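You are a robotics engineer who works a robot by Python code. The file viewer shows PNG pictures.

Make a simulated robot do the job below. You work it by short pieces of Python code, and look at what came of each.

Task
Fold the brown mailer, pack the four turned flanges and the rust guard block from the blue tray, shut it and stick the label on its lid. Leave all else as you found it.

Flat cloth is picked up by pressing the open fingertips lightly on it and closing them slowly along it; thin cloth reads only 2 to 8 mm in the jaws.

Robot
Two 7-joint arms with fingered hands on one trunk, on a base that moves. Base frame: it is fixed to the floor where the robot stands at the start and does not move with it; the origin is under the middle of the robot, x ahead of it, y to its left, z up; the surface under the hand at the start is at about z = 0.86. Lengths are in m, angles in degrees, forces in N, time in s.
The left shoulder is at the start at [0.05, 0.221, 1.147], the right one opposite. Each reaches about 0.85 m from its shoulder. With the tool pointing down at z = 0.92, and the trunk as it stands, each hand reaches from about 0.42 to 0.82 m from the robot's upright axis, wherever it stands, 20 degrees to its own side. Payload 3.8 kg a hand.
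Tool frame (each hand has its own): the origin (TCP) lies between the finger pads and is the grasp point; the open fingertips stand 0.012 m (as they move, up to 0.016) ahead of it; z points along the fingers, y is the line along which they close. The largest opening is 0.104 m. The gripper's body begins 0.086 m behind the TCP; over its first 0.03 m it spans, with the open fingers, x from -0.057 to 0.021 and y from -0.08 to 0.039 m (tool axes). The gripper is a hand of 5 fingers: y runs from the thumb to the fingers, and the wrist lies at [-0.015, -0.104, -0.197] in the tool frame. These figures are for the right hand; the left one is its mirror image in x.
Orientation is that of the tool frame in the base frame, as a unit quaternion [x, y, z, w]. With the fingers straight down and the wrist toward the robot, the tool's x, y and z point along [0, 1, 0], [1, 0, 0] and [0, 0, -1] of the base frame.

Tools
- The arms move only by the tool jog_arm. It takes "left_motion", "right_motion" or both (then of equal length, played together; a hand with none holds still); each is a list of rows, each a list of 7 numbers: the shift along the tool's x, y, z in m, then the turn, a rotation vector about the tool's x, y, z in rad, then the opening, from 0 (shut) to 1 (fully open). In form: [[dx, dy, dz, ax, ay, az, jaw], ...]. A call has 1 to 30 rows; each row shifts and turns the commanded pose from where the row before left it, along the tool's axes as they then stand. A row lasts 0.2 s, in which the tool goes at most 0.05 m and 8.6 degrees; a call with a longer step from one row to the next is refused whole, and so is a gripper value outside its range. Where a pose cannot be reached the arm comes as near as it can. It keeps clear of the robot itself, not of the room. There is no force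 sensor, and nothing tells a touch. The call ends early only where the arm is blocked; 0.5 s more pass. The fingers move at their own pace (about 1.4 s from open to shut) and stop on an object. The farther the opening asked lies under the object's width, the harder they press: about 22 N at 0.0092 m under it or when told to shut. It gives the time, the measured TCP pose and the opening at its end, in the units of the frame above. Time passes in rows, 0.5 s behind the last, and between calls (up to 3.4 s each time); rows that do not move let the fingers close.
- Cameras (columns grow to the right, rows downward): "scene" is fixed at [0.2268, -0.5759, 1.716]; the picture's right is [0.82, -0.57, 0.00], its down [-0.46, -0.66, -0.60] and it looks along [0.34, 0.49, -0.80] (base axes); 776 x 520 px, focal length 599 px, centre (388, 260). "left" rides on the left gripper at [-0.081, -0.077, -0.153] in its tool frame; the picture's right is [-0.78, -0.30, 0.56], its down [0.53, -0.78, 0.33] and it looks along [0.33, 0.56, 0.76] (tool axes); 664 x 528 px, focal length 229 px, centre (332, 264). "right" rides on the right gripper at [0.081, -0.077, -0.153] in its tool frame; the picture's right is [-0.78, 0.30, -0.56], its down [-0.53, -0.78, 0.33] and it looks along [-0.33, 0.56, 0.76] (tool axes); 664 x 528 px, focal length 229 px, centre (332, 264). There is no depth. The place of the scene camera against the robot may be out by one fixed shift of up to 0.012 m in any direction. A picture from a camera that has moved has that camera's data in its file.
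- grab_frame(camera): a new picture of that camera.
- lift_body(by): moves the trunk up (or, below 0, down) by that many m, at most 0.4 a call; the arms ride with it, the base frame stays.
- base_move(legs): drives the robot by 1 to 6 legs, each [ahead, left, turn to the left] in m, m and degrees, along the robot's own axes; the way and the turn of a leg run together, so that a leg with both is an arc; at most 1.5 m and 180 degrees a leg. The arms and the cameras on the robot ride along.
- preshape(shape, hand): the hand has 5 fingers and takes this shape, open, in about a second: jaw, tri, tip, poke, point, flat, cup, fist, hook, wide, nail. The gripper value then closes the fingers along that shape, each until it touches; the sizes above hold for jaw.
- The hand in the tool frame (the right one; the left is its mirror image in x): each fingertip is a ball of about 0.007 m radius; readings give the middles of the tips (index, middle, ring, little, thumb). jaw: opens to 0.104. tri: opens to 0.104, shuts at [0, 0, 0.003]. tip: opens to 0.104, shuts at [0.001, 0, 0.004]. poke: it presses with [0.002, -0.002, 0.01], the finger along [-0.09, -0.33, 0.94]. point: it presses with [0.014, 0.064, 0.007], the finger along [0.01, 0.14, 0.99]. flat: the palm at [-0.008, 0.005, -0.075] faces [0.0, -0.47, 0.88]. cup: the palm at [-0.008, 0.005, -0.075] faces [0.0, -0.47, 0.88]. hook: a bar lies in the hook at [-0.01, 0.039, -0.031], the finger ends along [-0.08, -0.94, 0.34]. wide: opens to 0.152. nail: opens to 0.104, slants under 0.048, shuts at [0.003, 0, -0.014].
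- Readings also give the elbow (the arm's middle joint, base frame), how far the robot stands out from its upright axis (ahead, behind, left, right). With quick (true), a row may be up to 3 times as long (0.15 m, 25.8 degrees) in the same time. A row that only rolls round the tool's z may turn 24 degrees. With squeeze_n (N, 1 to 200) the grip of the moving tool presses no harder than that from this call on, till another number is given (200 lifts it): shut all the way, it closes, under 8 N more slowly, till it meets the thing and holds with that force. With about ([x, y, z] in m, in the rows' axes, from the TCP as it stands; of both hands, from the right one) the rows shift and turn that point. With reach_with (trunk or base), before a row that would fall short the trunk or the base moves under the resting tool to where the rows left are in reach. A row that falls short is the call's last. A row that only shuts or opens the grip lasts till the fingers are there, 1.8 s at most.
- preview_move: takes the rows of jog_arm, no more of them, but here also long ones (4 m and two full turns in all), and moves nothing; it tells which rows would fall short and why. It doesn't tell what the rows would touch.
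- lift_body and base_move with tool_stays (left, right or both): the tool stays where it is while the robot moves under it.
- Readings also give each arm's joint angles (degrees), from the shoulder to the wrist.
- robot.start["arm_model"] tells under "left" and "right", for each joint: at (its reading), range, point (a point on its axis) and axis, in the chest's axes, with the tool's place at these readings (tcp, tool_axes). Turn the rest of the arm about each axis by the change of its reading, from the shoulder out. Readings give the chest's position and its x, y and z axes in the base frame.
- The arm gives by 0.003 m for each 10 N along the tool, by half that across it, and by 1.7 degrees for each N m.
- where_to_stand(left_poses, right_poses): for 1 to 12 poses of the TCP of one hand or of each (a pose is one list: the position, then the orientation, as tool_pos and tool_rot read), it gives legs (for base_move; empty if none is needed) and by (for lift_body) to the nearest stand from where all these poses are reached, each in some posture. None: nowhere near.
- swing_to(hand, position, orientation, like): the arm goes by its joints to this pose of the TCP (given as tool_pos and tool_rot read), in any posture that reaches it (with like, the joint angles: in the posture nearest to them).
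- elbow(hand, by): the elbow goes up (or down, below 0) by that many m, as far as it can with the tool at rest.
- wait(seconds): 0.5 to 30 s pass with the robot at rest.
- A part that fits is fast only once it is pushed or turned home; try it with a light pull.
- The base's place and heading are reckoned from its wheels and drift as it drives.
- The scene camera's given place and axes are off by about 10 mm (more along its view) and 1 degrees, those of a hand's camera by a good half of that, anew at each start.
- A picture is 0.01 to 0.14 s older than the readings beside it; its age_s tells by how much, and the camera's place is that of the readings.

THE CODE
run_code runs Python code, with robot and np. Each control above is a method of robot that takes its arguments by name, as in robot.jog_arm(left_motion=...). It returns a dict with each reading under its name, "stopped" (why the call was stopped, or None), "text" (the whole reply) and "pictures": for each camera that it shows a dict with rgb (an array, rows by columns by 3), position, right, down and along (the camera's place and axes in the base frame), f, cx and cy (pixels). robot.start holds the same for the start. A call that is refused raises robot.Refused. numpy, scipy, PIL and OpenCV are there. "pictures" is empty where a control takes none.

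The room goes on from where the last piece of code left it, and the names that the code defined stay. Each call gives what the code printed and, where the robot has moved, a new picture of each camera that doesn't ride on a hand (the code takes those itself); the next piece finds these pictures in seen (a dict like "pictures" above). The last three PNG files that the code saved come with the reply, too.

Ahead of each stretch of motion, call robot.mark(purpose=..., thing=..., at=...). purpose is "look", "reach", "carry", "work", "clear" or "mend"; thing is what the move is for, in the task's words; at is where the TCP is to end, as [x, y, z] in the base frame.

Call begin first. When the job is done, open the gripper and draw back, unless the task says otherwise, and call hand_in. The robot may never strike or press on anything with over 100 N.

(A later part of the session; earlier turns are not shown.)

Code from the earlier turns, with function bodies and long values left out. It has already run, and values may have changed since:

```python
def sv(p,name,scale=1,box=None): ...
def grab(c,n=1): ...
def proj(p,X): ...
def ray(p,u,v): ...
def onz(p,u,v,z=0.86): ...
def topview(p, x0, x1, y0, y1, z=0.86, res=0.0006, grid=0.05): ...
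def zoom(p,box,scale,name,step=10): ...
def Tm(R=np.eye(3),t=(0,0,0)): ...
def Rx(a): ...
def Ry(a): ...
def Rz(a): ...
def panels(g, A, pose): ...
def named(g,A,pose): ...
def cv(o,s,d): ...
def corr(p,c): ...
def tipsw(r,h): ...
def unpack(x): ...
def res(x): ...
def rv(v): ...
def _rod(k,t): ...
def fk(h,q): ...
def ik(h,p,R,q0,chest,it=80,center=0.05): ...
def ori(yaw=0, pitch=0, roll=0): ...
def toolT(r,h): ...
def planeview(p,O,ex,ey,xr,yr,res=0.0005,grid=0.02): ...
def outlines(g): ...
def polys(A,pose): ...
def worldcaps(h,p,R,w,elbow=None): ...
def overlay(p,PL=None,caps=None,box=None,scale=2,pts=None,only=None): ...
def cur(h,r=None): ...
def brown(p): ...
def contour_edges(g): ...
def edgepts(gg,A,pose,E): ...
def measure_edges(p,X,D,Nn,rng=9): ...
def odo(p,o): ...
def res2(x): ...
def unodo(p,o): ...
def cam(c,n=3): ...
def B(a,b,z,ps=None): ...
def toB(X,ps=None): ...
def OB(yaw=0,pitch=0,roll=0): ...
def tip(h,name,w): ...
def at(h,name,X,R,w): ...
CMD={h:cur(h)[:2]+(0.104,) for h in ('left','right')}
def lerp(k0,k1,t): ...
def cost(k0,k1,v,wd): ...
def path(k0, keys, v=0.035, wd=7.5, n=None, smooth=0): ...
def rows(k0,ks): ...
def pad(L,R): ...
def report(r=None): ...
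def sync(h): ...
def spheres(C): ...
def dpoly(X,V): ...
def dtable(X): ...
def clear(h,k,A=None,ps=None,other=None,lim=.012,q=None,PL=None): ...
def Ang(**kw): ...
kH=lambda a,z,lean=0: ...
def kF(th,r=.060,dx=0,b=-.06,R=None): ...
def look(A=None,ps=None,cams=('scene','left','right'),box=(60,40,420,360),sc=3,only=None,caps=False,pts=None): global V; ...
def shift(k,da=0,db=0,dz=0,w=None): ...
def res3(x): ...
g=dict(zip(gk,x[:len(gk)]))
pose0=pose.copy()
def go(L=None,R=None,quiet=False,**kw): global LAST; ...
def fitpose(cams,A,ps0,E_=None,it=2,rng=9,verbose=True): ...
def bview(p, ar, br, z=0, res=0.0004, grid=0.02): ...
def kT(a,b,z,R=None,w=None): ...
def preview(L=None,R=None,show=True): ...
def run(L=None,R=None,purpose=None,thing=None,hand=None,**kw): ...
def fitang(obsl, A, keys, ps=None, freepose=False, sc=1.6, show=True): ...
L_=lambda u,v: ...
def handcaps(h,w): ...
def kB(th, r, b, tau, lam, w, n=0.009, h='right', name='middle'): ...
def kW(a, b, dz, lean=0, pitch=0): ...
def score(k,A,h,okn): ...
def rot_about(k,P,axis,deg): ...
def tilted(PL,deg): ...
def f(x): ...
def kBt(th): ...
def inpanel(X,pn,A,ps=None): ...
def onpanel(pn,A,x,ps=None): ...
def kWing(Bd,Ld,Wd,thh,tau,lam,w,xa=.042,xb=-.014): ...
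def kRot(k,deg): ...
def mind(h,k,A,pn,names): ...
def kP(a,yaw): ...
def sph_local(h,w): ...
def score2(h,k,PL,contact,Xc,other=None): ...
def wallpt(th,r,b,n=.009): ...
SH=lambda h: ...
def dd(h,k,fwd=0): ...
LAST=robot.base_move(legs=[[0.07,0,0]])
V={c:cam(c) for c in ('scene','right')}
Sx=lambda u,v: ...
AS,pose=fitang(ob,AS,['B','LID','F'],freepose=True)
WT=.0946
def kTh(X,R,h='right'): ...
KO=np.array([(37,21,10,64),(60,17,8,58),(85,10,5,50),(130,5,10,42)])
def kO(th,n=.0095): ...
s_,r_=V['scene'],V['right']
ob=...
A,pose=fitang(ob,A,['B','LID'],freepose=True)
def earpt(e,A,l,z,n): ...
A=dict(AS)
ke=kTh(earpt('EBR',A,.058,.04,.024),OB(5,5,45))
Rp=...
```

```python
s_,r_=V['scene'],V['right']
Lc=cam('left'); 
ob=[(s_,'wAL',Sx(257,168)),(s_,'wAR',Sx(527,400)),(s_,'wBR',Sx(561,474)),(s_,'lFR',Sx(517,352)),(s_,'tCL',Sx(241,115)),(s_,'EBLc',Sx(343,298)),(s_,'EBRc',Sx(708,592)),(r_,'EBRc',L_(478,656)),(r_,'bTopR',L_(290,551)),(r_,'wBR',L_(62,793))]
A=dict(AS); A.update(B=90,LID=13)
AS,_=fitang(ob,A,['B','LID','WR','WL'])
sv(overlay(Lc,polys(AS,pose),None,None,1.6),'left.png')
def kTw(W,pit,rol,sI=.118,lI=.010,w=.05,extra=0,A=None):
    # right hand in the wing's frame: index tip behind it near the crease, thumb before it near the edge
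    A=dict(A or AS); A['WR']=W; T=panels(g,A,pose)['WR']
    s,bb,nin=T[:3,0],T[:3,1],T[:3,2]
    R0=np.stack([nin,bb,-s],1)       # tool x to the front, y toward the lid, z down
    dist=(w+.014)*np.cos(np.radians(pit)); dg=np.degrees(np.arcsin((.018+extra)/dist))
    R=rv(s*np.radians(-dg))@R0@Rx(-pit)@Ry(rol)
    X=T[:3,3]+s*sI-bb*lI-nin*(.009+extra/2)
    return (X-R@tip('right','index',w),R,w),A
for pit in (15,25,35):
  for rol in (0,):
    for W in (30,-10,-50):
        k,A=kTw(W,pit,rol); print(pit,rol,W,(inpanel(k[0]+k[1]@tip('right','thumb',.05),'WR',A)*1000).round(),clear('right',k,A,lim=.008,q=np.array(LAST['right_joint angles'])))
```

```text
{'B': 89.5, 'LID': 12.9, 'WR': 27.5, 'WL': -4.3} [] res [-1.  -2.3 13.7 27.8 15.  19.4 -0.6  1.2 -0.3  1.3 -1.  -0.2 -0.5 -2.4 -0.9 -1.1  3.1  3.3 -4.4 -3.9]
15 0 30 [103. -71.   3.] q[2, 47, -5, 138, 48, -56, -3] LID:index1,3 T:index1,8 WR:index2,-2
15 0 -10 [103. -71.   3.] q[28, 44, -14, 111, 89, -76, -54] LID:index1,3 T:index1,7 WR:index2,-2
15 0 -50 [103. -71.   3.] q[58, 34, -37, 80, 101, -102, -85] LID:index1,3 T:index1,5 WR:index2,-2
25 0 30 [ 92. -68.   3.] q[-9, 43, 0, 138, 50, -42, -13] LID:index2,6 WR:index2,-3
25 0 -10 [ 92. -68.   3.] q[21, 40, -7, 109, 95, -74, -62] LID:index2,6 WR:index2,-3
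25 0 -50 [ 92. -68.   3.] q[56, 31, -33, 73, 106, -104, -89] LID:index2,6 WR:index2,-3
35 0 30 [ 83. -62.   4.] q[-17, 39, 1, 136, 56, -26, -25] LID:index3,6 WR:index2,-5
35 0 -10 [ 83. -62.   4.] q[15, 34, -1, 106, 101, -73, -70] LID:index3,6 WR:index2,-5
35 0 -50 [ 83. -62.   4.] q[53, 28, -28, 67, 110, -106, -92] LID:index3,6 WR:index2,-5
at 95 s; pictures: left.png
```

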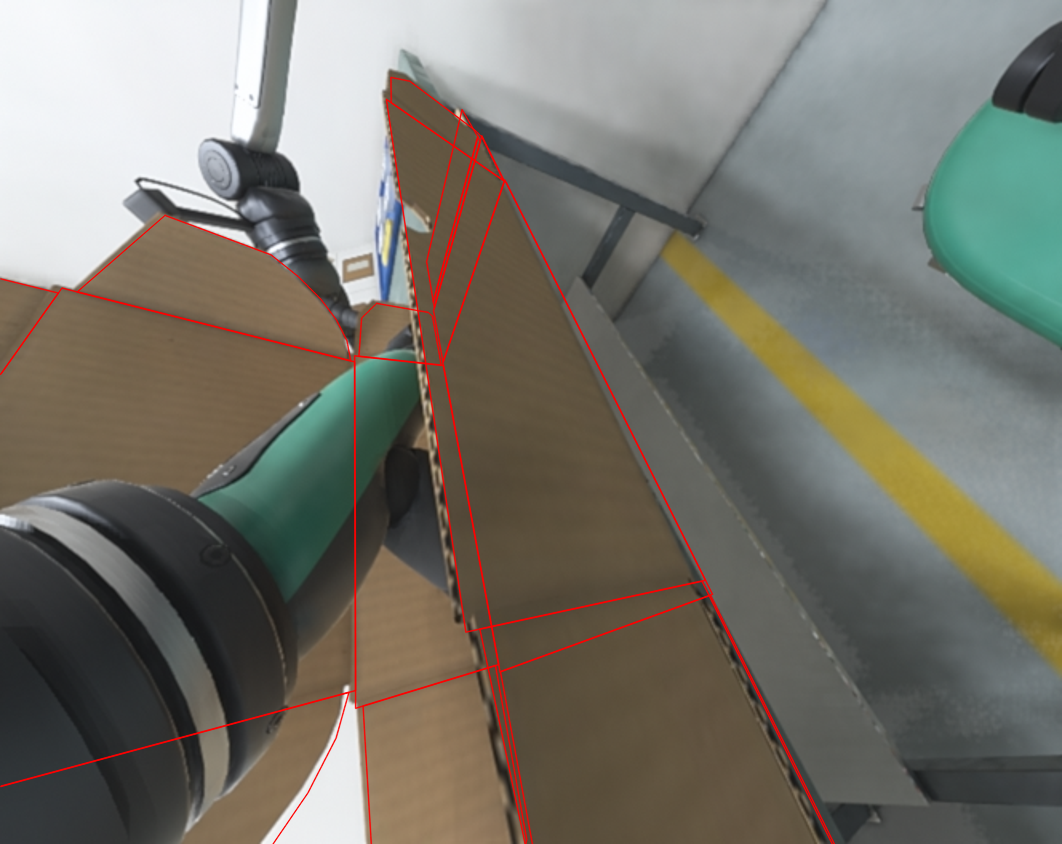

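```python
AS['F']=79
def kTw(W,dg,sI=.116,lI=.012,w=.032,nI=.010,pit=25,A=None):
    A=dict(A or AS); A['WR']=W; T=panels(g,A,pose)['WR']
    s,bb,nin=T[:3,0],T[:3,1],T[:3,2]
    R=rv(s*np.radians(-dg))@np.stack([nin,bb,-s],1)@Rx(-pit)
    X=T[:3,3]+s*sI-bb*lI-nin*nI
    return (X-R@tip('right','index',w),R,w),A
for dg in (30,35,40):
    k,A=kTw(28,dg); print(dg,(inpanel(k[0]+k[1]@tip('right','thumb',.032),'WR',A)*1000).round(),[round(1000*mind('right',k,A,'WR',[n]),1) for n in ('index','thumb','middle','pal')],clear('right',k,A,lim=.008))
kg,_=kTw(28,60,w=.05,nI=.02,lI=.018)
print('wide',(inpanel(kg[0]+kg[1]@tip('right','thumb',.05),'WR',AS)*1000).round(),clear('right',kg,AS,lim=.015))
T=panels(g,AS,pose)['WR']
kout=(kg[0]-T[:3,1]*.05+T[:3,0]*.012,kg[1],.06)
r0=CMD['right']
Rp=path(r0,[shift(r0,db=-.05,dz=.03),kout],smooth=2,v=.03)+path(kout,[kg],v=.018)
q=np.array(LAST['right_joint angles'])
for k in Rp: print(clear('right',k,AS,lim=.012,other=cur('left'),q=q))
preview(None,Rp+[kTw(W,36)[0] for W in range(28,-50,-7)])
```

```text
30 [ 98. -52.   6.] [np.float64(-1.3), np.float64(-1.0), np.float64(17.1), np.float64(40.0)] LID:index1,5 WR:index2,-1
35 [ 98. -50.   9.] [np.float64(-1.4), np.float64(2.4), np.float64(16.5), np.float64(39.9)] LID:index1,5 WR:index2,-1
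40 [ 98. -48.  13.] [np.float64(-1.5), np.float64(5.6), np.float64(15.7), np.float64(39.9)] LID:index1,5 WR:index2,-2
wide [ 90. -52.  28.] LID:index1,13 WR:index1,4
q[17, 29, -5, 87, 72, -56, 5] 
q[12, 33, -4, 96, 69, -54, 9] 
q[6, 36, -2, 108, 60, -50, 17] 
q[0, 38, -1, 118, 48, -49, 25] 
q[-5, 37, 0, 127, 36, -50, 30] 
q[-10, 35, 0, 135, 23, -51, 34] 
q[-14, 33, -2, 141, 10, -53, 36] 
q[-12, 45, -11, 144, -7, -55, 54] UNREACH 16mm 0deg 
q[-1, 56, -30, 144, -24, -64, 70] UNREACH 38mm 1deg 
q[1, 51, -32, 144, -24, -67, 65] UNREACH 27mm 1deg 
q[2, 46, -32, 144, -24, -68, 61] UNREACH 15mm 1deg WR:index2,9
q[3, 42, -33, 144, -25, -69, 58] UNREACH 3mm 0deg WR:index1,4
preview(24 rows): right hand would fall short: row 8, 9, 10, 11, 12, 13 (row 8: joint 4 at its end (1 is at the shoulder); short by 0.018 m and 6.0 degrees; another posture of the arm reaches the last pose; with reach_with the robot looks for a place from which the rows are in reach)
at 97 s; pictures: scene
```

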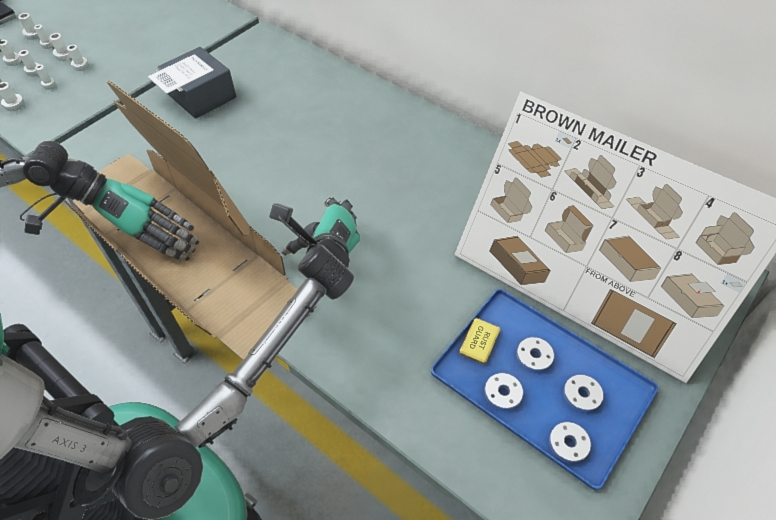

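```python
def kTw(W,dg,sI=.116,lI=.014,w=.034,nI=.011,tilt=28,A=None):
    A=dict(A or AS); A['WR']=W; T=panels(g,A,pose)['WR']
    s,bb,nin=T[:3,0],T[:3,1],T[:3,2]
    R=rv(nin*np.radians(-tilt))@rv(s*np.radians(-dg))@np.stack([nin,bb,-s],1)
    X=T[:3,3]+s*sI-bb*lI-nin*nI
    return (X-R@tip('right','index',w),R,w),A
for dg in (28,32,36):
    k,A=kTw(28,dg); print(dg,(inpanel(k[0]+k[1]@tip('right','thumb',.034),'WR',A)*1000).round(),[round(1000*float(mind('right',k,A,'WR',[n])),1) for n in ('index','thumb','middle','pal')],clear('right',k,A,lim=.008))
kg,_=kTw(28,44,w=.04,nI=.016,lI=.016)
print('wide',(inpanel(kg[0]+kg[1]@tip('right','thumb',.04),'WR',AS)*1000).round(),clear('right',kg,AS,lim=.015))
kout=(kg[0]-T[:3,1]*.045+T[:3,0]*.032,kg[1],.042)
Rp=path(r0,[shift(r0,db=-.04,dz=.04),shift(kout,da=.03,db=-.02),kout],smooth=2,v=.03)+path(kout,[kg],v=.018)
q=np.array(LAST['right_joint angles'])
for k in Rp: print(clear('right',k,AS,lim=.012,other=cur('left'),q=q))
Rtw=[kTw(W,31)[0] for W in range(28,-50,-7)]
for W,k in zip(range(28,-50,-7),Rtw):
    if W%3==0: print(W,clear('right',k,kTw(W,31)[1],lim=.008,q=q))
preview(None,Rp+Rtw)
```

```text
28 [ 96. -55.   6.] [4.0, -4.2, 19.0, 41.6] WR:thumb1,-4
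32 [ 97. -53.   9.] [4.0, -1.0, 18.4, 41.7] WR:thumb1,-1
36 [ 97. -52.  12.] [4.0, 2.0, 17.8, 41.7] WR:thumb1,2
wide [ 97. -55.  18.] WR:thumb1,7
q[17, 29, -5, 88, 71, -56, 6] 
q[15, 32, -4, 94, 72, -56, 8] 
q[10, 36, -2, 102, 70, -54, 10] 
q[5, 38, 0, 111, 67, -52, 11] 
q[0, 41, 3, 119, 64, -49, 12] 
q[-6, 42, 7, 126, 60, -48, 13] 
q[-11, 42, 11, 133, 56, -47, 13] 
q[-16, 40, 14, 140, 52, -47, 13] 
q[-16, 30, 15, 144, 50, -53, 6] UNREACH 6mm 1deg 
q[-15, 27, 11, 144, 46, -54, 6] 
q[-14, 27, 8, 143, 42, -53, 8] WR:index3,9
q[-12, 28, 5, 142, 40, -52, 9] WR:thumb1,9
q[-11, 28, 1, 140, 37, -51, 11] WR:thumb1,7
21 q[-5, 44, 1, 132, 65, -43, -11] WR:thumb1,-2
0 q[12, 49, -8, 116, 94, -55, -38] WR:thumb1,-2
-21 q[32, 44, -19, 99, 105, -75, -55] WR:thumb1,-2
-42 q[52, 38, -34, 80, 110, -92, -68] WR:thumb1,-2
preview(25 rows): right hand would fall short: row 9, 10 (row 9: joint 4 at its end (1 is at the shoulder); short by 0.012 m and 0.0 degrees; another posture of the arm reaches the last pose; with reach_with the robot looks for a place from which the rows are in reach)
at 99 s; pictures: scene
```

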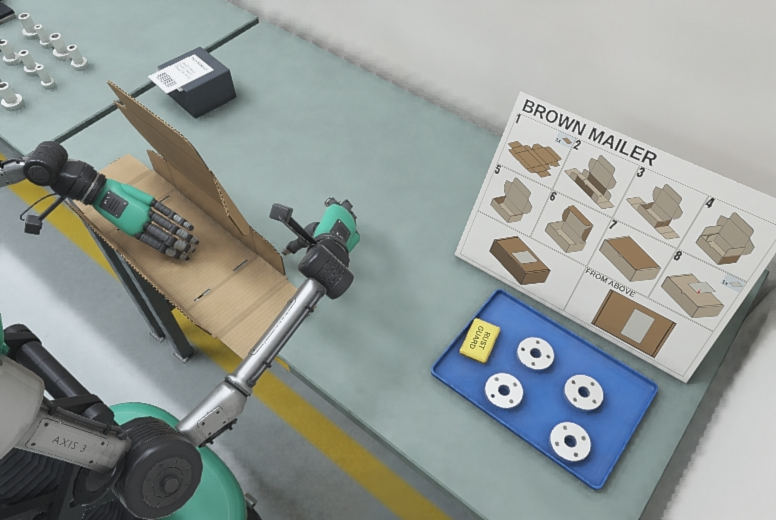

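```python
kout=(kg[0]-T[:3,1]*.03+T[:3,0]*.004,kg[1],.04)
kout=rot_about(kout,kout[0],Rz(pose[3])[:,1],6)
kin=kTw(28,40,w=.036,nI=.013,lI=.014)[0]
Rp=path(r0,[shift(r0,db=-.03,dz=.04),shift(kout,da=.04,db=-.012),kout],smooth=2,v=.03)+path(kout,[kin],v=.015)
for k in Rp[4:]: print(clear('right',k,AS,lim=.01),end=' / ')
run(None,Rp,'mend','right wing of the lid')
print(inpanel(tipsw(LAST,'right'),'WR',AS)*1000)
look(AS,cams=('left','right'),only=['WR','LID','T'])
```

```text
/  / WR:thumb3,9 / WR:index3,9 / WR:index3,8 / WR:thumb1,6 / WR:thumb1,5 / left tcp [-2.7 48.6 -4.9] err [-2.2 -6.4 11.4] rot [-3.4 -0.3 -0.5] w 0.152 q [  5  33 -32 119  44 -56 -63]
right tcp [  39.5 -145.9  179.1] err [-3.2 -0.9  2.6] rot [-0.1 -0.1 -0. ] w 0.0371 q [-10  35   1 140  40 -47  12]
t 103.8 stopped None chest z 1.2514
[[118.4391 -15.3483 -11.8867]
 [113.874  -25.6058 -23.4904]
 [112.4389 -35.7484 -36.938 ]
 [119.41   -50.0932 -49.5997]
 [ 99.0926 -53.7874  17.8025]]
at 104 s; pictures: scene, left.png, right.png
```

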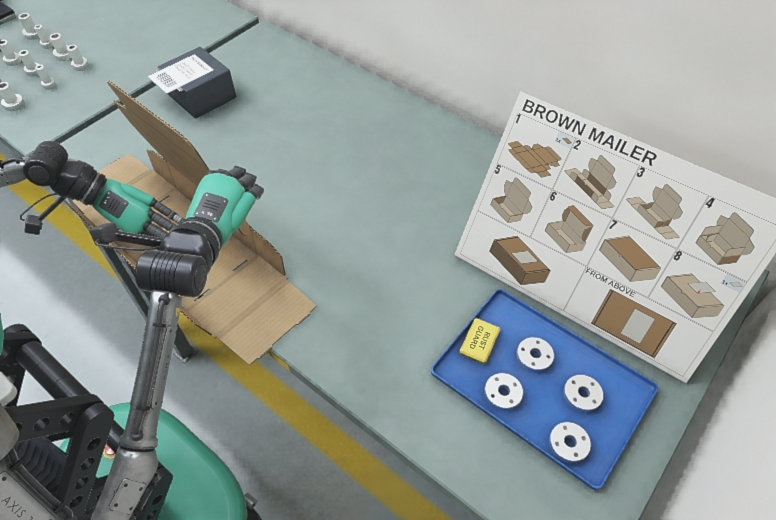

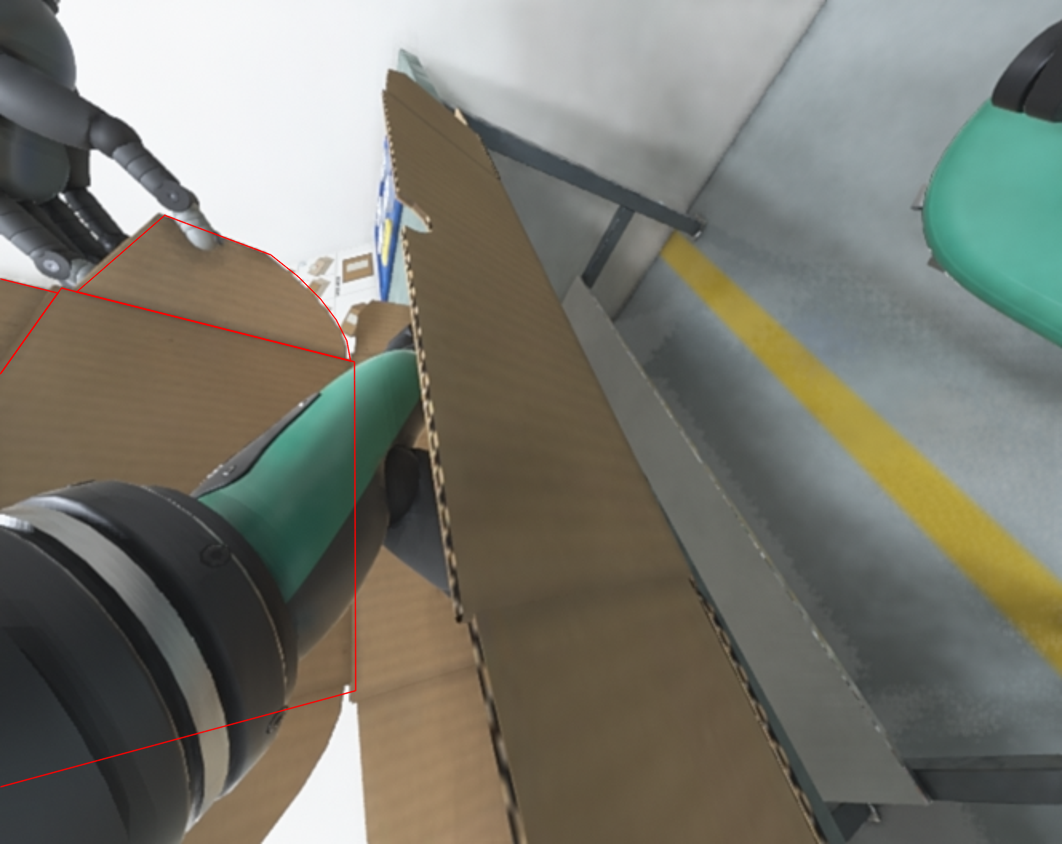

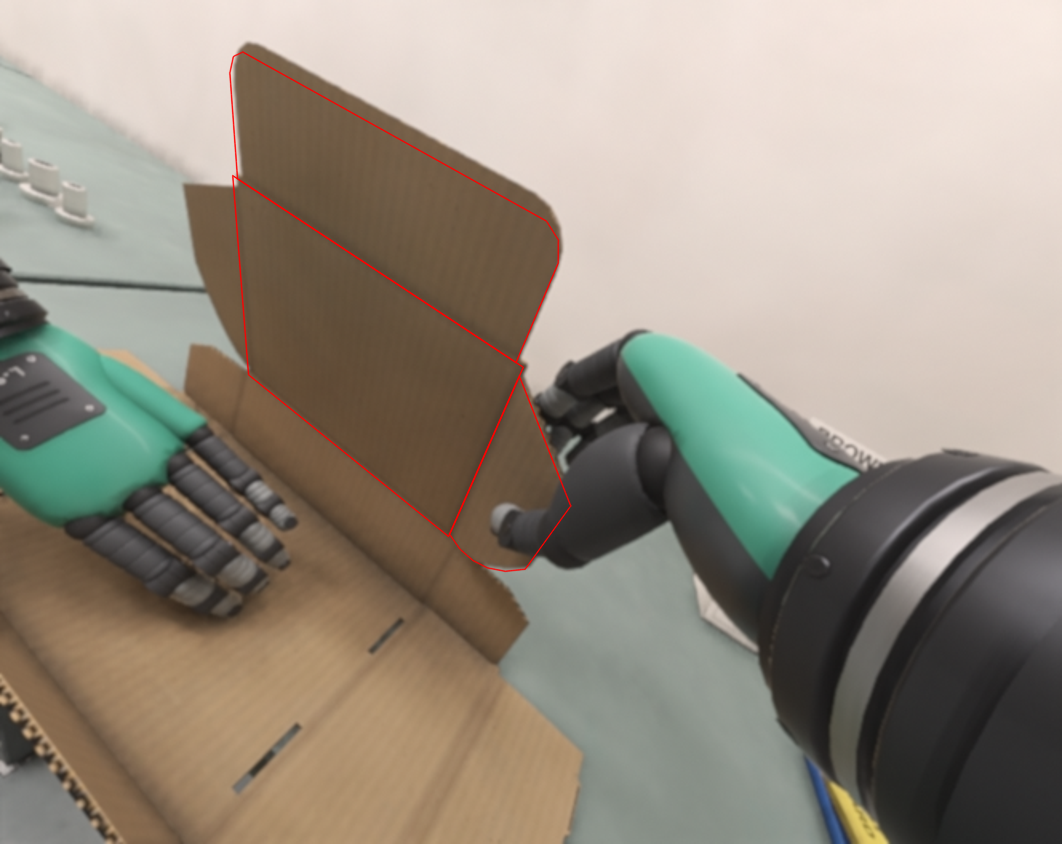

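```python
g['Lt']=.066
kt=lambda W: kTw(W,28,nI=.0075)[0]
Rp=path(CMD['right'],[kt(W) for W in (26,12,0,-14,-28,-42)],wd=8.3)
run(None,Rp,'mend','right wing of the lid')
A=dict(AS); A['WR']=-42
look(A,cams=('right',),only=['WR','LID','T']); import shutil; shutil.copy('right.png','a.png')
Rp=path(CMD['right'],[kt(-28),kTw(-17,42,w=.036,nI=.013)[0]],wd=8.3)
run(None,Rp,'clear','right wing of the lid')
A['WR']=-17
look(A,cams=('left','right'),only=['WR','LID','T'])
```

```text
left tcp [-2.5 48.6 -4.8] err [-2.1 -6.5 11.5] rot [-3.4 -0.3 -0.3] w 0.152 q [  5  33 -32 119  44 -56 -63]
right tcp [  82.3 -139.1  188.1] err [-0.9 -0.2  3.1] rot [ 0.1  0.4 -0.2] w 0.0334 q [ 50  35 -30  80 107 -97 -69]
t 106.3 stopped None chest z 1.2512
left tcp [-2.6 48.5 -4.8] err [-2.2 -6.5 11.5] rot [-3.4 -0.3 -0.3] w 0.152 q [  5  33 -32 119  44 -56 -63]
right tcp [  66.5 -146.9  184.5] err [-2.3 -0.5  2. ] rot [ 0.   0.3 -0. ] w 0.0363 q [ 25  50 -17 109 101 -62 -39]
t 107.8 stopped None chest z 1.2516
at 108 s; pictures: scene, a.png, left.png, right.png
```

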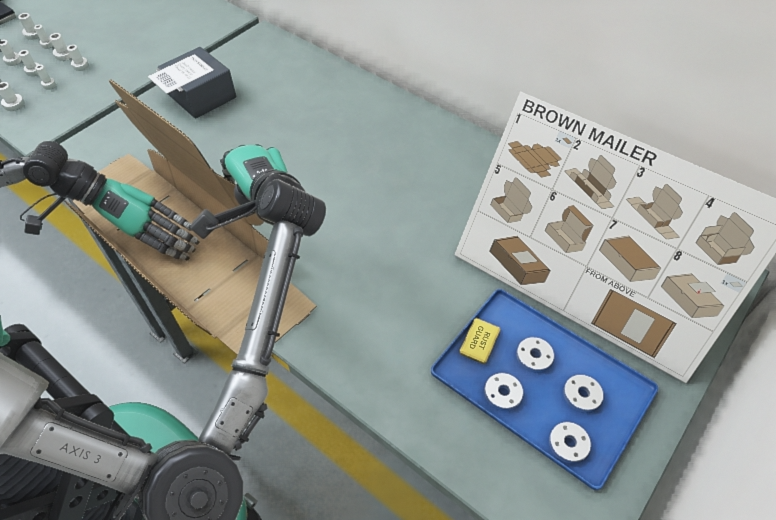

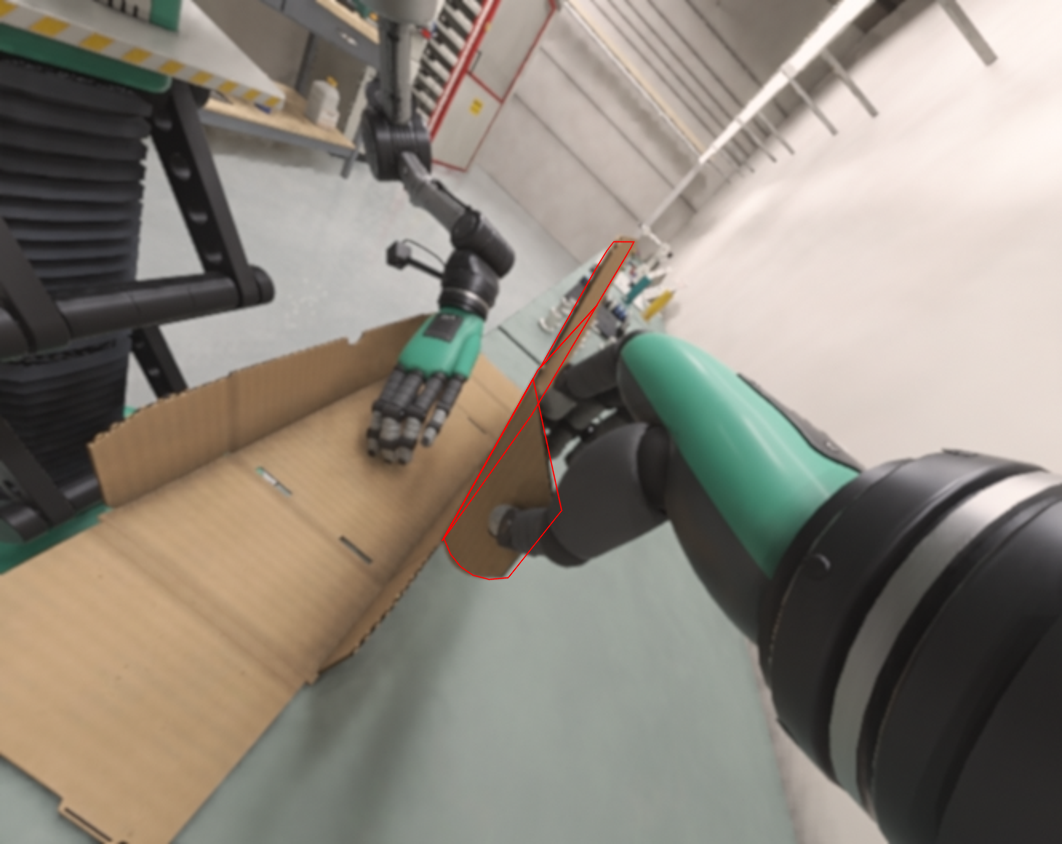

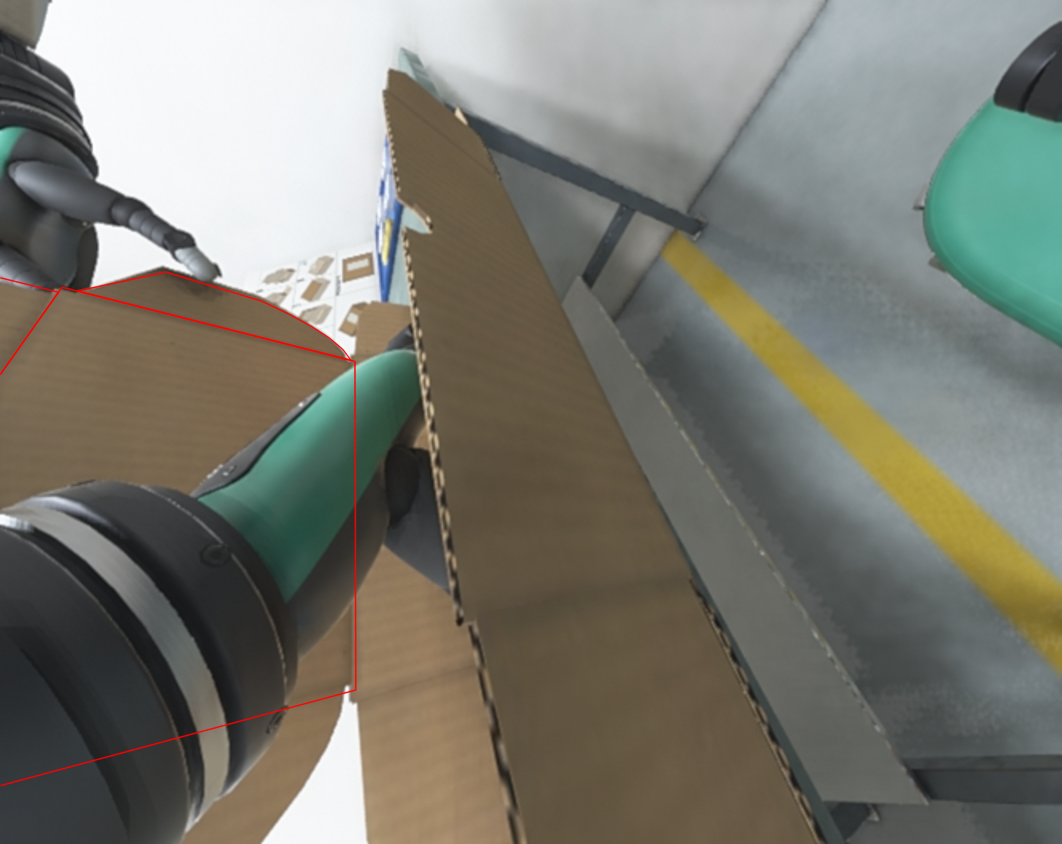

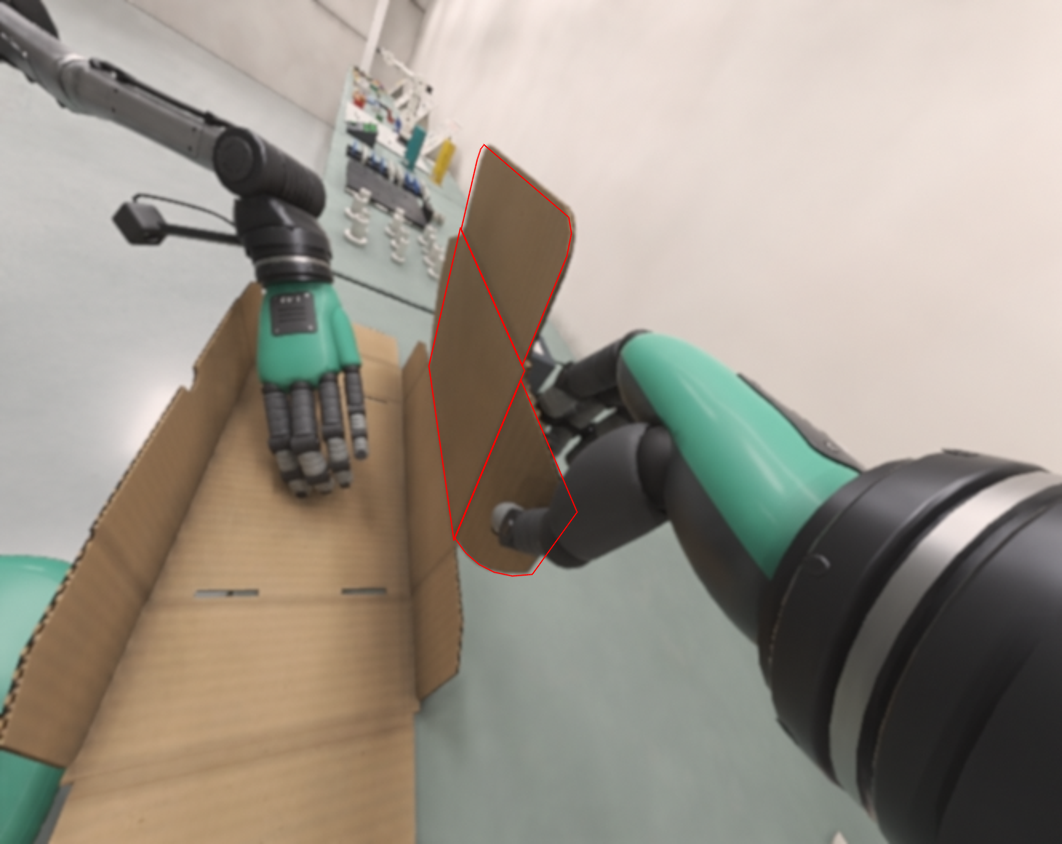

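```python
AS['WR']=-14
def sdist(h,k,pn,A,margin=.004):
    # least signed distance from the hand to a panel's outer face, over the parts that lie over the panel
    X,r,nm=sph_local(h,k[2]); X=X@k[1].T+k[0]; T=panels(g,A,pose)[pn]; Y=(X-T[:3,3])@T[:3,:3]
    Vp=polys(A,pose)[pn]; inpl=dpoly(X-np.outer(Y[:,2],T[:3,2]),Vp)
    m=inpl<r; d=np.where(m,-Y[:,2]-np.sqrt(np.maximum(r*r-inpl**2,0)),1); j=d.argmin(); return d[j],nm[j]
def kEar(h,e,ang,R,w=.004,l=.058,z=.034,gap=.0008,A=None,ref='tcp'):
    A=dict(A or AS); A[e]=ang; k=at(h,ref,earpt(e,A,l,z,.03),R,w); n=panels(g,A,pose)[e][:3,2]
    d,nm=sdist(h,k,e,A); return (k[0]+n*(d-gap),R,w),A,nm
KE=np.array([(0,75,50),(60,80,50),(128,62,50)])
q=np.array(LAST['right_joint angles'])
def kEB(t,gap=.0008): return kEar('right','EBR',t,OB(np.interp(t,KE[:,0],KE[:,1]),np.interp(t,KE[:,0],KE[:,2])),l=np.interp(t,[0,128],[.062,.054]),gap=gap)
for t in (0,30,60,90,110,126):
    k,A,nm=kEB(t); print(t,nm,(toB(k[0])*1000).round(),clear('right',k,A,lim=.008,other=cur('left'),q=q),'||',clear('left',cur('left'),A,lim=.01).split('table')[0])
KF=np.array([(0,40,48),(60,70,48),(128,100,48)])
def kEF(t,gap=.0008): return kEar('right','EFR',t,OB(np.interp(t,KF[:,0],KF[:,1]),np.interp(t,KF[:,0],KF[:,2])),l=np.interp(t,[0,128],[.05,.056]),gap=gap,A=dict(AS,EBR=85,F=82))
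for t in (0,30,60,90,110,126):
    k,A,nm=kEF(t); print(t,nm,(toB(k[0])*1000).round(),clear('right',k,A,lim=.008,other=cur('left'),q=q),'||',clear('left',cur('left'),A,lim=.01).split('table')[0])
```

```text
0 index2 [  97. -182.   34.] q[16, 27, -4, 70, 116, -77, -95] EBR:index2,1 || base:index3,-2 SL:thumb3,-2 
30 index2 [  65. -180.   34.] q[11, 26, 0, 77, 113, -80, -94] EBR:index2,1 || base:index3,-2 SL:thumb3,-2 
60 index3 [  40. -165.   34.] q[7, 24, 1, 82, 112, -81, -92] EBR:index3,1 || base:index3,-2 SL:thumb3,-2 
90 index3 [  25. -137.   34.] q[-3, 20, 3, 94, 107, -71, -89] EBR:index3,1 || base:index3,-2 SL:thumb3,-2 
110 index3 [  23. -116.   34.] q[-7, 16, 3, 100, 103, -64, -88] EBR:index3,1 || base:index3,-2 SL:thumb3,-2 
126 ring3 [  27. -102.   34.] q[-9, 14, 2, 103, 100, -59, -87] EBR:ring3,1 || base:index3,-2 SL:thumb3,-2 
0 ring2 [-118. -170.   29.] q[-50, -1, 16, 128, 107, -50, -104] EFR:ring2,1 || base:index3,-2 SL:thumb3,-2 
30 ring2 [ -83. -178.   34.] q[-35, 10, 18, 120, 106, -62, -93] EFR:ring2,1 || base:index3,-2 SL:thumb3,-2 
60 middle2 [ -49. -162.   39.] q[-20, 19, 12, 109, 107, -72, -89] EFR:middle2,1 || base:index3,-2 SL:thumb3,-2 
90 index3 [ -32. -137.   41.] q[-6, 24, 3, 99, 109, -79, -89] EFR:index3,1 EBR:ring3,5 || base:index3,-2 SL:thumb3,-2 
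110 index3 [ -28. -117.   42.] q[2, 26, -5, 93, 111, -83, -90] EFR:index3,1 EBR:little3,-4 || base:index3,-2 SL:thumb3,-2 
126 index3 [ -30. -101.   41.] q[8, 27, -11, 89, 113, -87, -91] EFR:index3,1 || base:index3,-2 SL:thumb3,-2
at 108 s; pictures: none, as the robot has not moved
```

```python
T=panels(g,AS,pose)['WR']; r0=CMD['right']
kout=(r0[0]-T[:3,1]*.062+T[:3,0]*.008,r0[1],.03)
kpre=kEB(0,.016)[0]; kmid=shift(kpre,db=-.045,dz=.05,da=.012,w=.008)
Ra=path(r0,[kout,kmid,kpre],smooth=1,v=.028)
for k in Ra: print(clear('right',k,AS,lim=.008),end=' / ')
Rb=[kEB(t)[0] for t in (0,14,28,42,56,70,84,98,112,126)]
Rc=[kEB(t,gp)[0] for t,gp in ((110,.001),(94,.003),(80,.012))]
run(None,Ra,'reach','right back ear of the mailer',quiet=True)
run(None,Rb,'work','right back ear of the mailer')
A=dict(AS,EBR=126); look(A,cams=('left',),only=['EBR','B','base']); shutil.copy('left.png','a.png')
run(None,Rc,'clear','right back ear of the mailer')
A=dict(AS,EBR=85); look(A,cams=('scene','right'),box=(20,40,420,400),sc=2.7,only=['EBR','B','base','IR','WR'])
```

```text
WR:index3,6 / WR:index3,5 /  /  /  /  /  /  /  / left tcp [-3.1 49.5 -2.3] err [-2.7 -5.6 14. ] rot [-4.  -0.5 -0.6] w 0.1512 q [  5  34 -31 119  46 -55 -64]
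right tcp [  26.4 -110.5   37.9] err [-0.2 -8.1  3.5] rot [-0.2 -0.1 -0.5] w 0.0035 q [ -9  26  -5 104 112 -48 -90]
t 112.7 stopped None chest z 1.2509
left tcp [-2.2 51.7 -3.8] err [-1.7 -3.4 12.5] rot [-3.3 -0.4 -0.4] w 0.1512 q [  5  34 -31 119  45 -56 -63]
right tcp [  28.5 -157.8   35.8] err [-1.4  0.6  1.4] rot [-0.1  0.1 -0.1] w 0.0052 q [  0  31  -4  91 119 -68 -94]
t 113.8 stopped None chest z 1.2517
at 114 s; pictures: scene, a.png, scene.png, right.png
```

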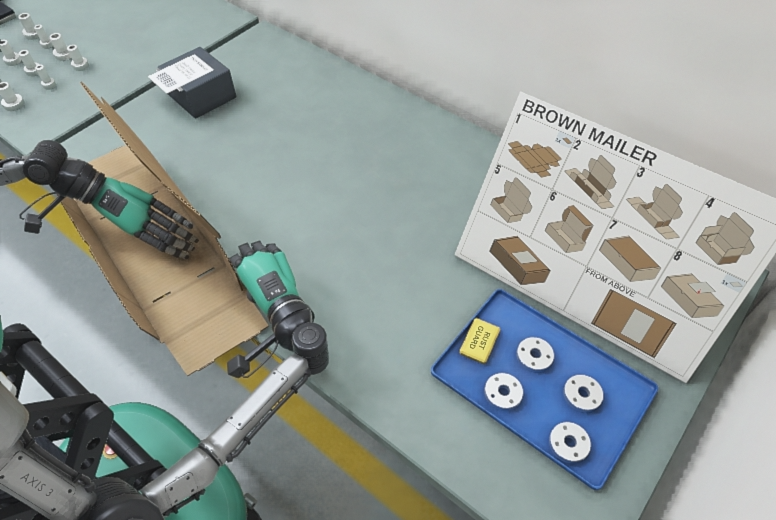

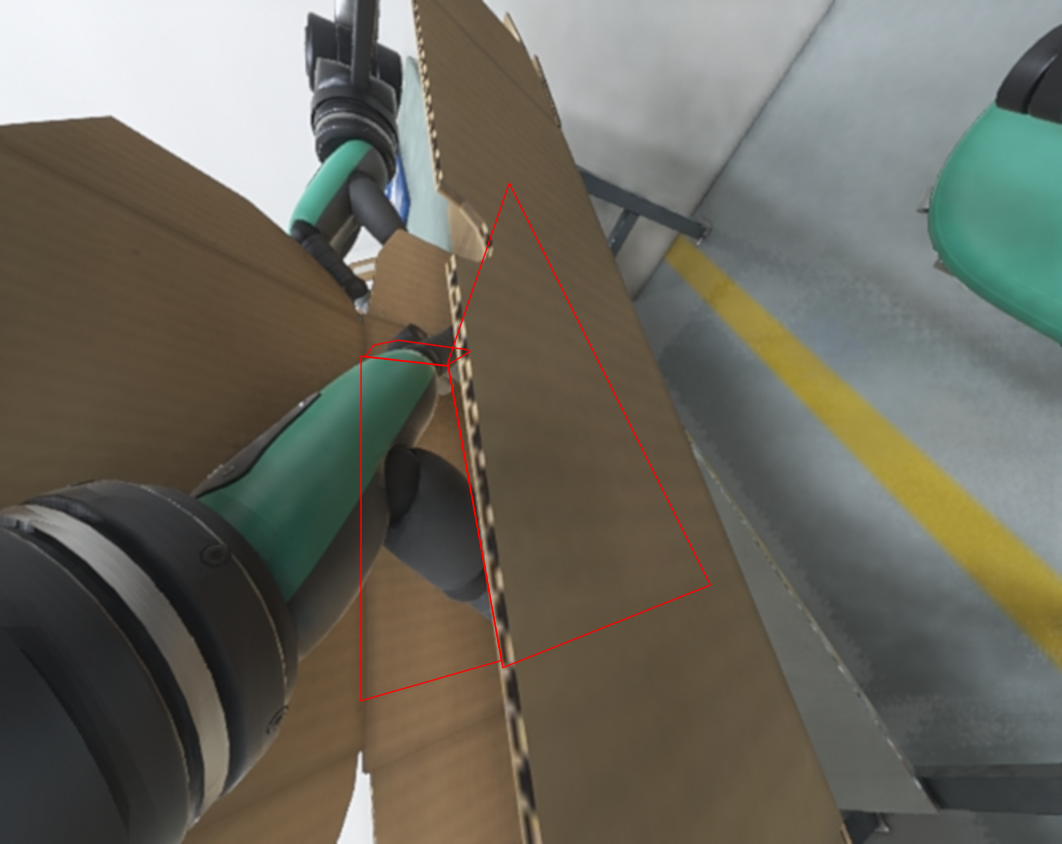

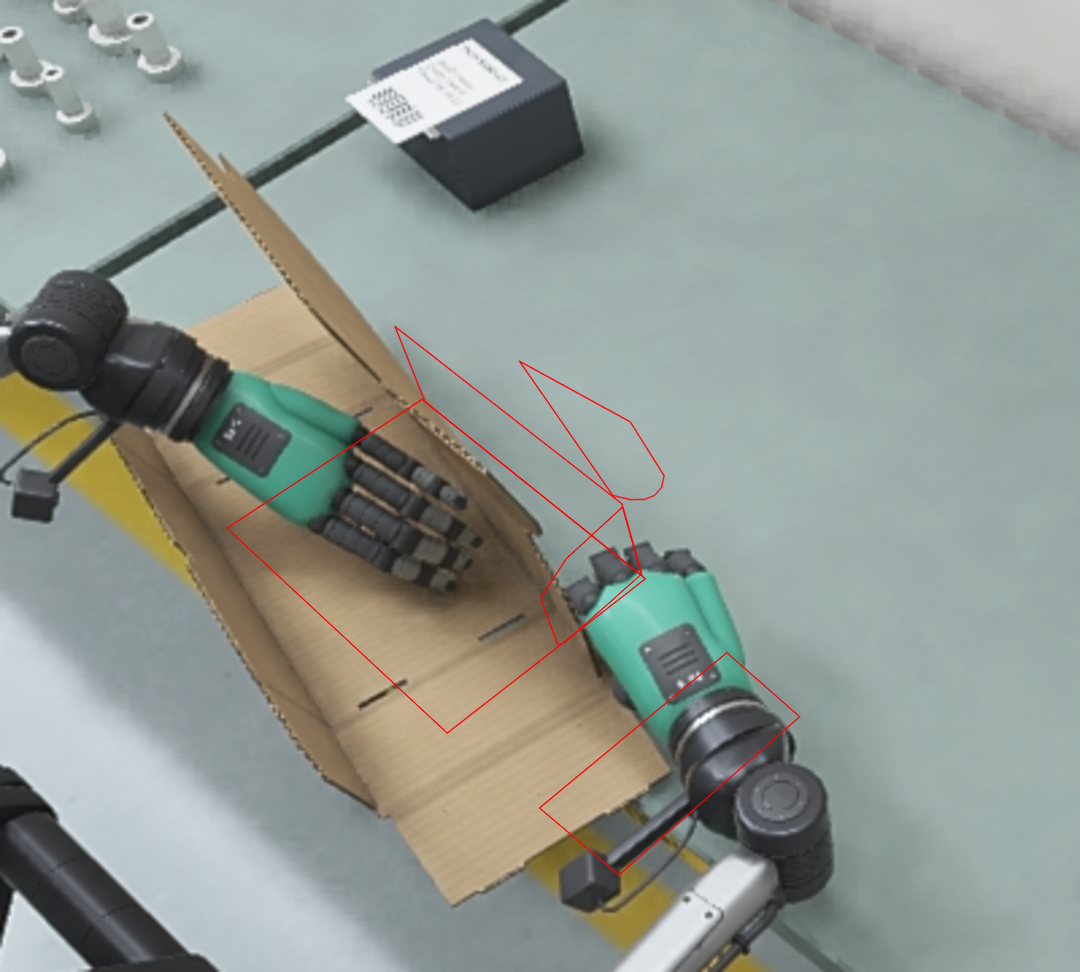

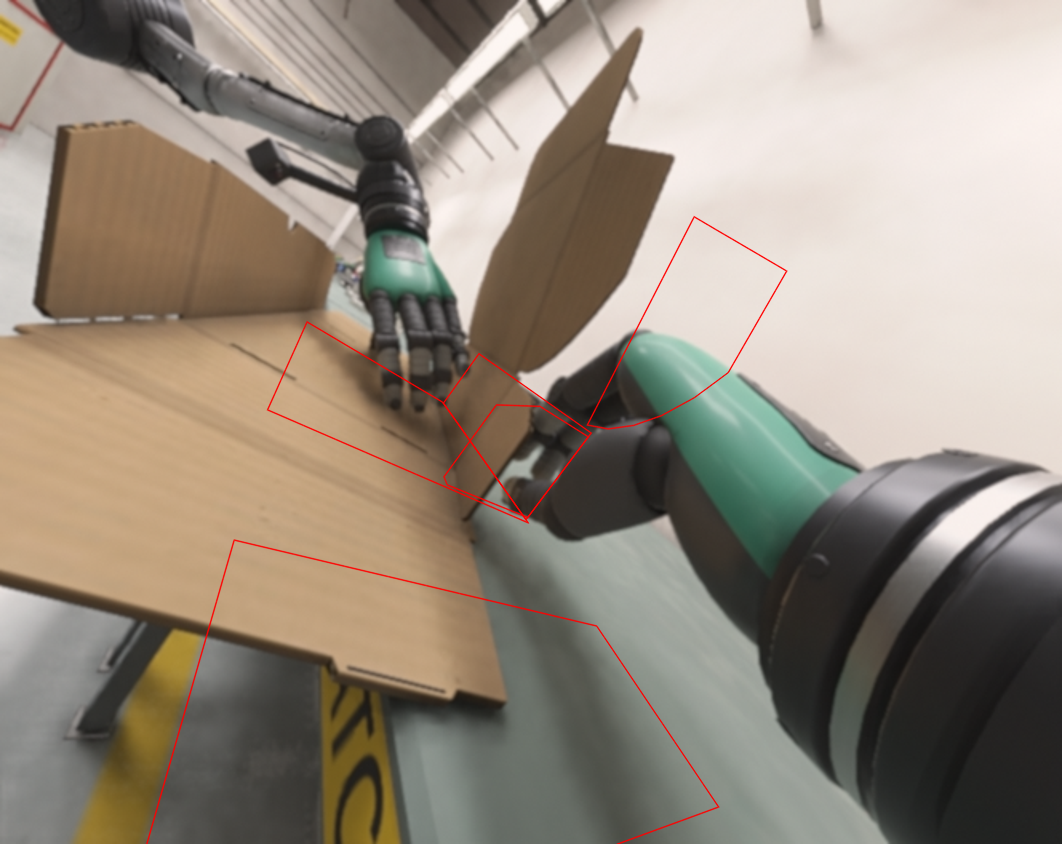

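```python
s_,r_=V['scene'],V['right']; l_=cam('left')
ob=[(s_,'iBR',Sx(669,772)),(s_,'iFR',Sx(453,906)),(s_,'slot1R',Sx(523,618)),(s_,'slot2R',Sx(479,639)),(s_,'slot3R',Sx(406,682)),(s_,'slot4R',Sx(359,706)),(s_,'iBL',Sx(285,285)),(s_,'tCL',Sx(166,116)),(s_,'wAL',Sx(221,155)),
(r_,'iBR',L_(505,704)),(r_,'slot4R',L_(232,345)),(r_,'slot3R',L_(295,379)),(r_,'slot2R',L_(382,427)),(r_,'slot1R',L_(425,451)),(r_,'wAR',L_(673,156)),(r_,'wBR',L_(627,274)),(r_,'lFR',L_(608,141)),(r_,'lHR',L_(521,372)),(r_,'EFRc',L_(60,127)),(r_,'fTopR',L_(214,162)),(r_,'EBRd',L_(466,517)),(r_,'EFRd',L_(40,305))]
ps=pose.copy(); ps[3]-=17; ps[:3]=B(-.035,0,0)
A,ps=fitang(ob,dict(AS,EBR=5),['B','LID','WR','F','EBR','SR'],ps,freepose=True)
print(toB(ps[:3],pose0),ps[3]-pose0[3])
print(toB(tipsw(LAST,'left'),ps)*1000)
r8=cam('right',8)
a=overlay(r8,None,None,(250,210,370,370),6); b=overlay(r8,polys(A,ps),None,(250,210,370,370),6,only=['EBR','SR','B','base'])
sv(np.hstack([a,b]),'a.png')
sv(overlay(l_,polys(dict(A,EBR=20),ps),None,None,1.6,only=['EBR','B','WR','F']),'left.png')
```

```text
{'B': 89.8, 'LID': 16.3, 'WR': -10.4, 'F': 74.9, 'EBR': 7.1, 'SR': 0.2} [-3.4 39.9  6.9] res [ 0.8 -1.1 -0.2 -0.3 -0.3 -1.1 -0.2  0.1 -0.7 -0.4 -0.5  0.3  3.9 -1.5 -0.2 -0.3  0.3 -1.6 -0.3 -0.  -0.8  1.4 -1.1  1.6 -0.9  1.5  0.3  1.9 -0.8  5.1 -2.5
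  6.3 -0.1 -1.1 -1.8  4.9  0.2  4.8 -2.2  0.3 -0.5  1.3 -3.8  3. ]
[-0.1338  0.0461  0.    ] -13.875883011567556
[[ 29.4802 -67.0169   6.2001]
 [ 43.9126 -63.746   14.9675]
 [ 56.7227 -62.2141  26.0915]
 [ 60.4036 -54.1033  52.8266]
 [ -0.55    97.072    8.8971]]
at 114 s; pictures: a.png, left.png
```

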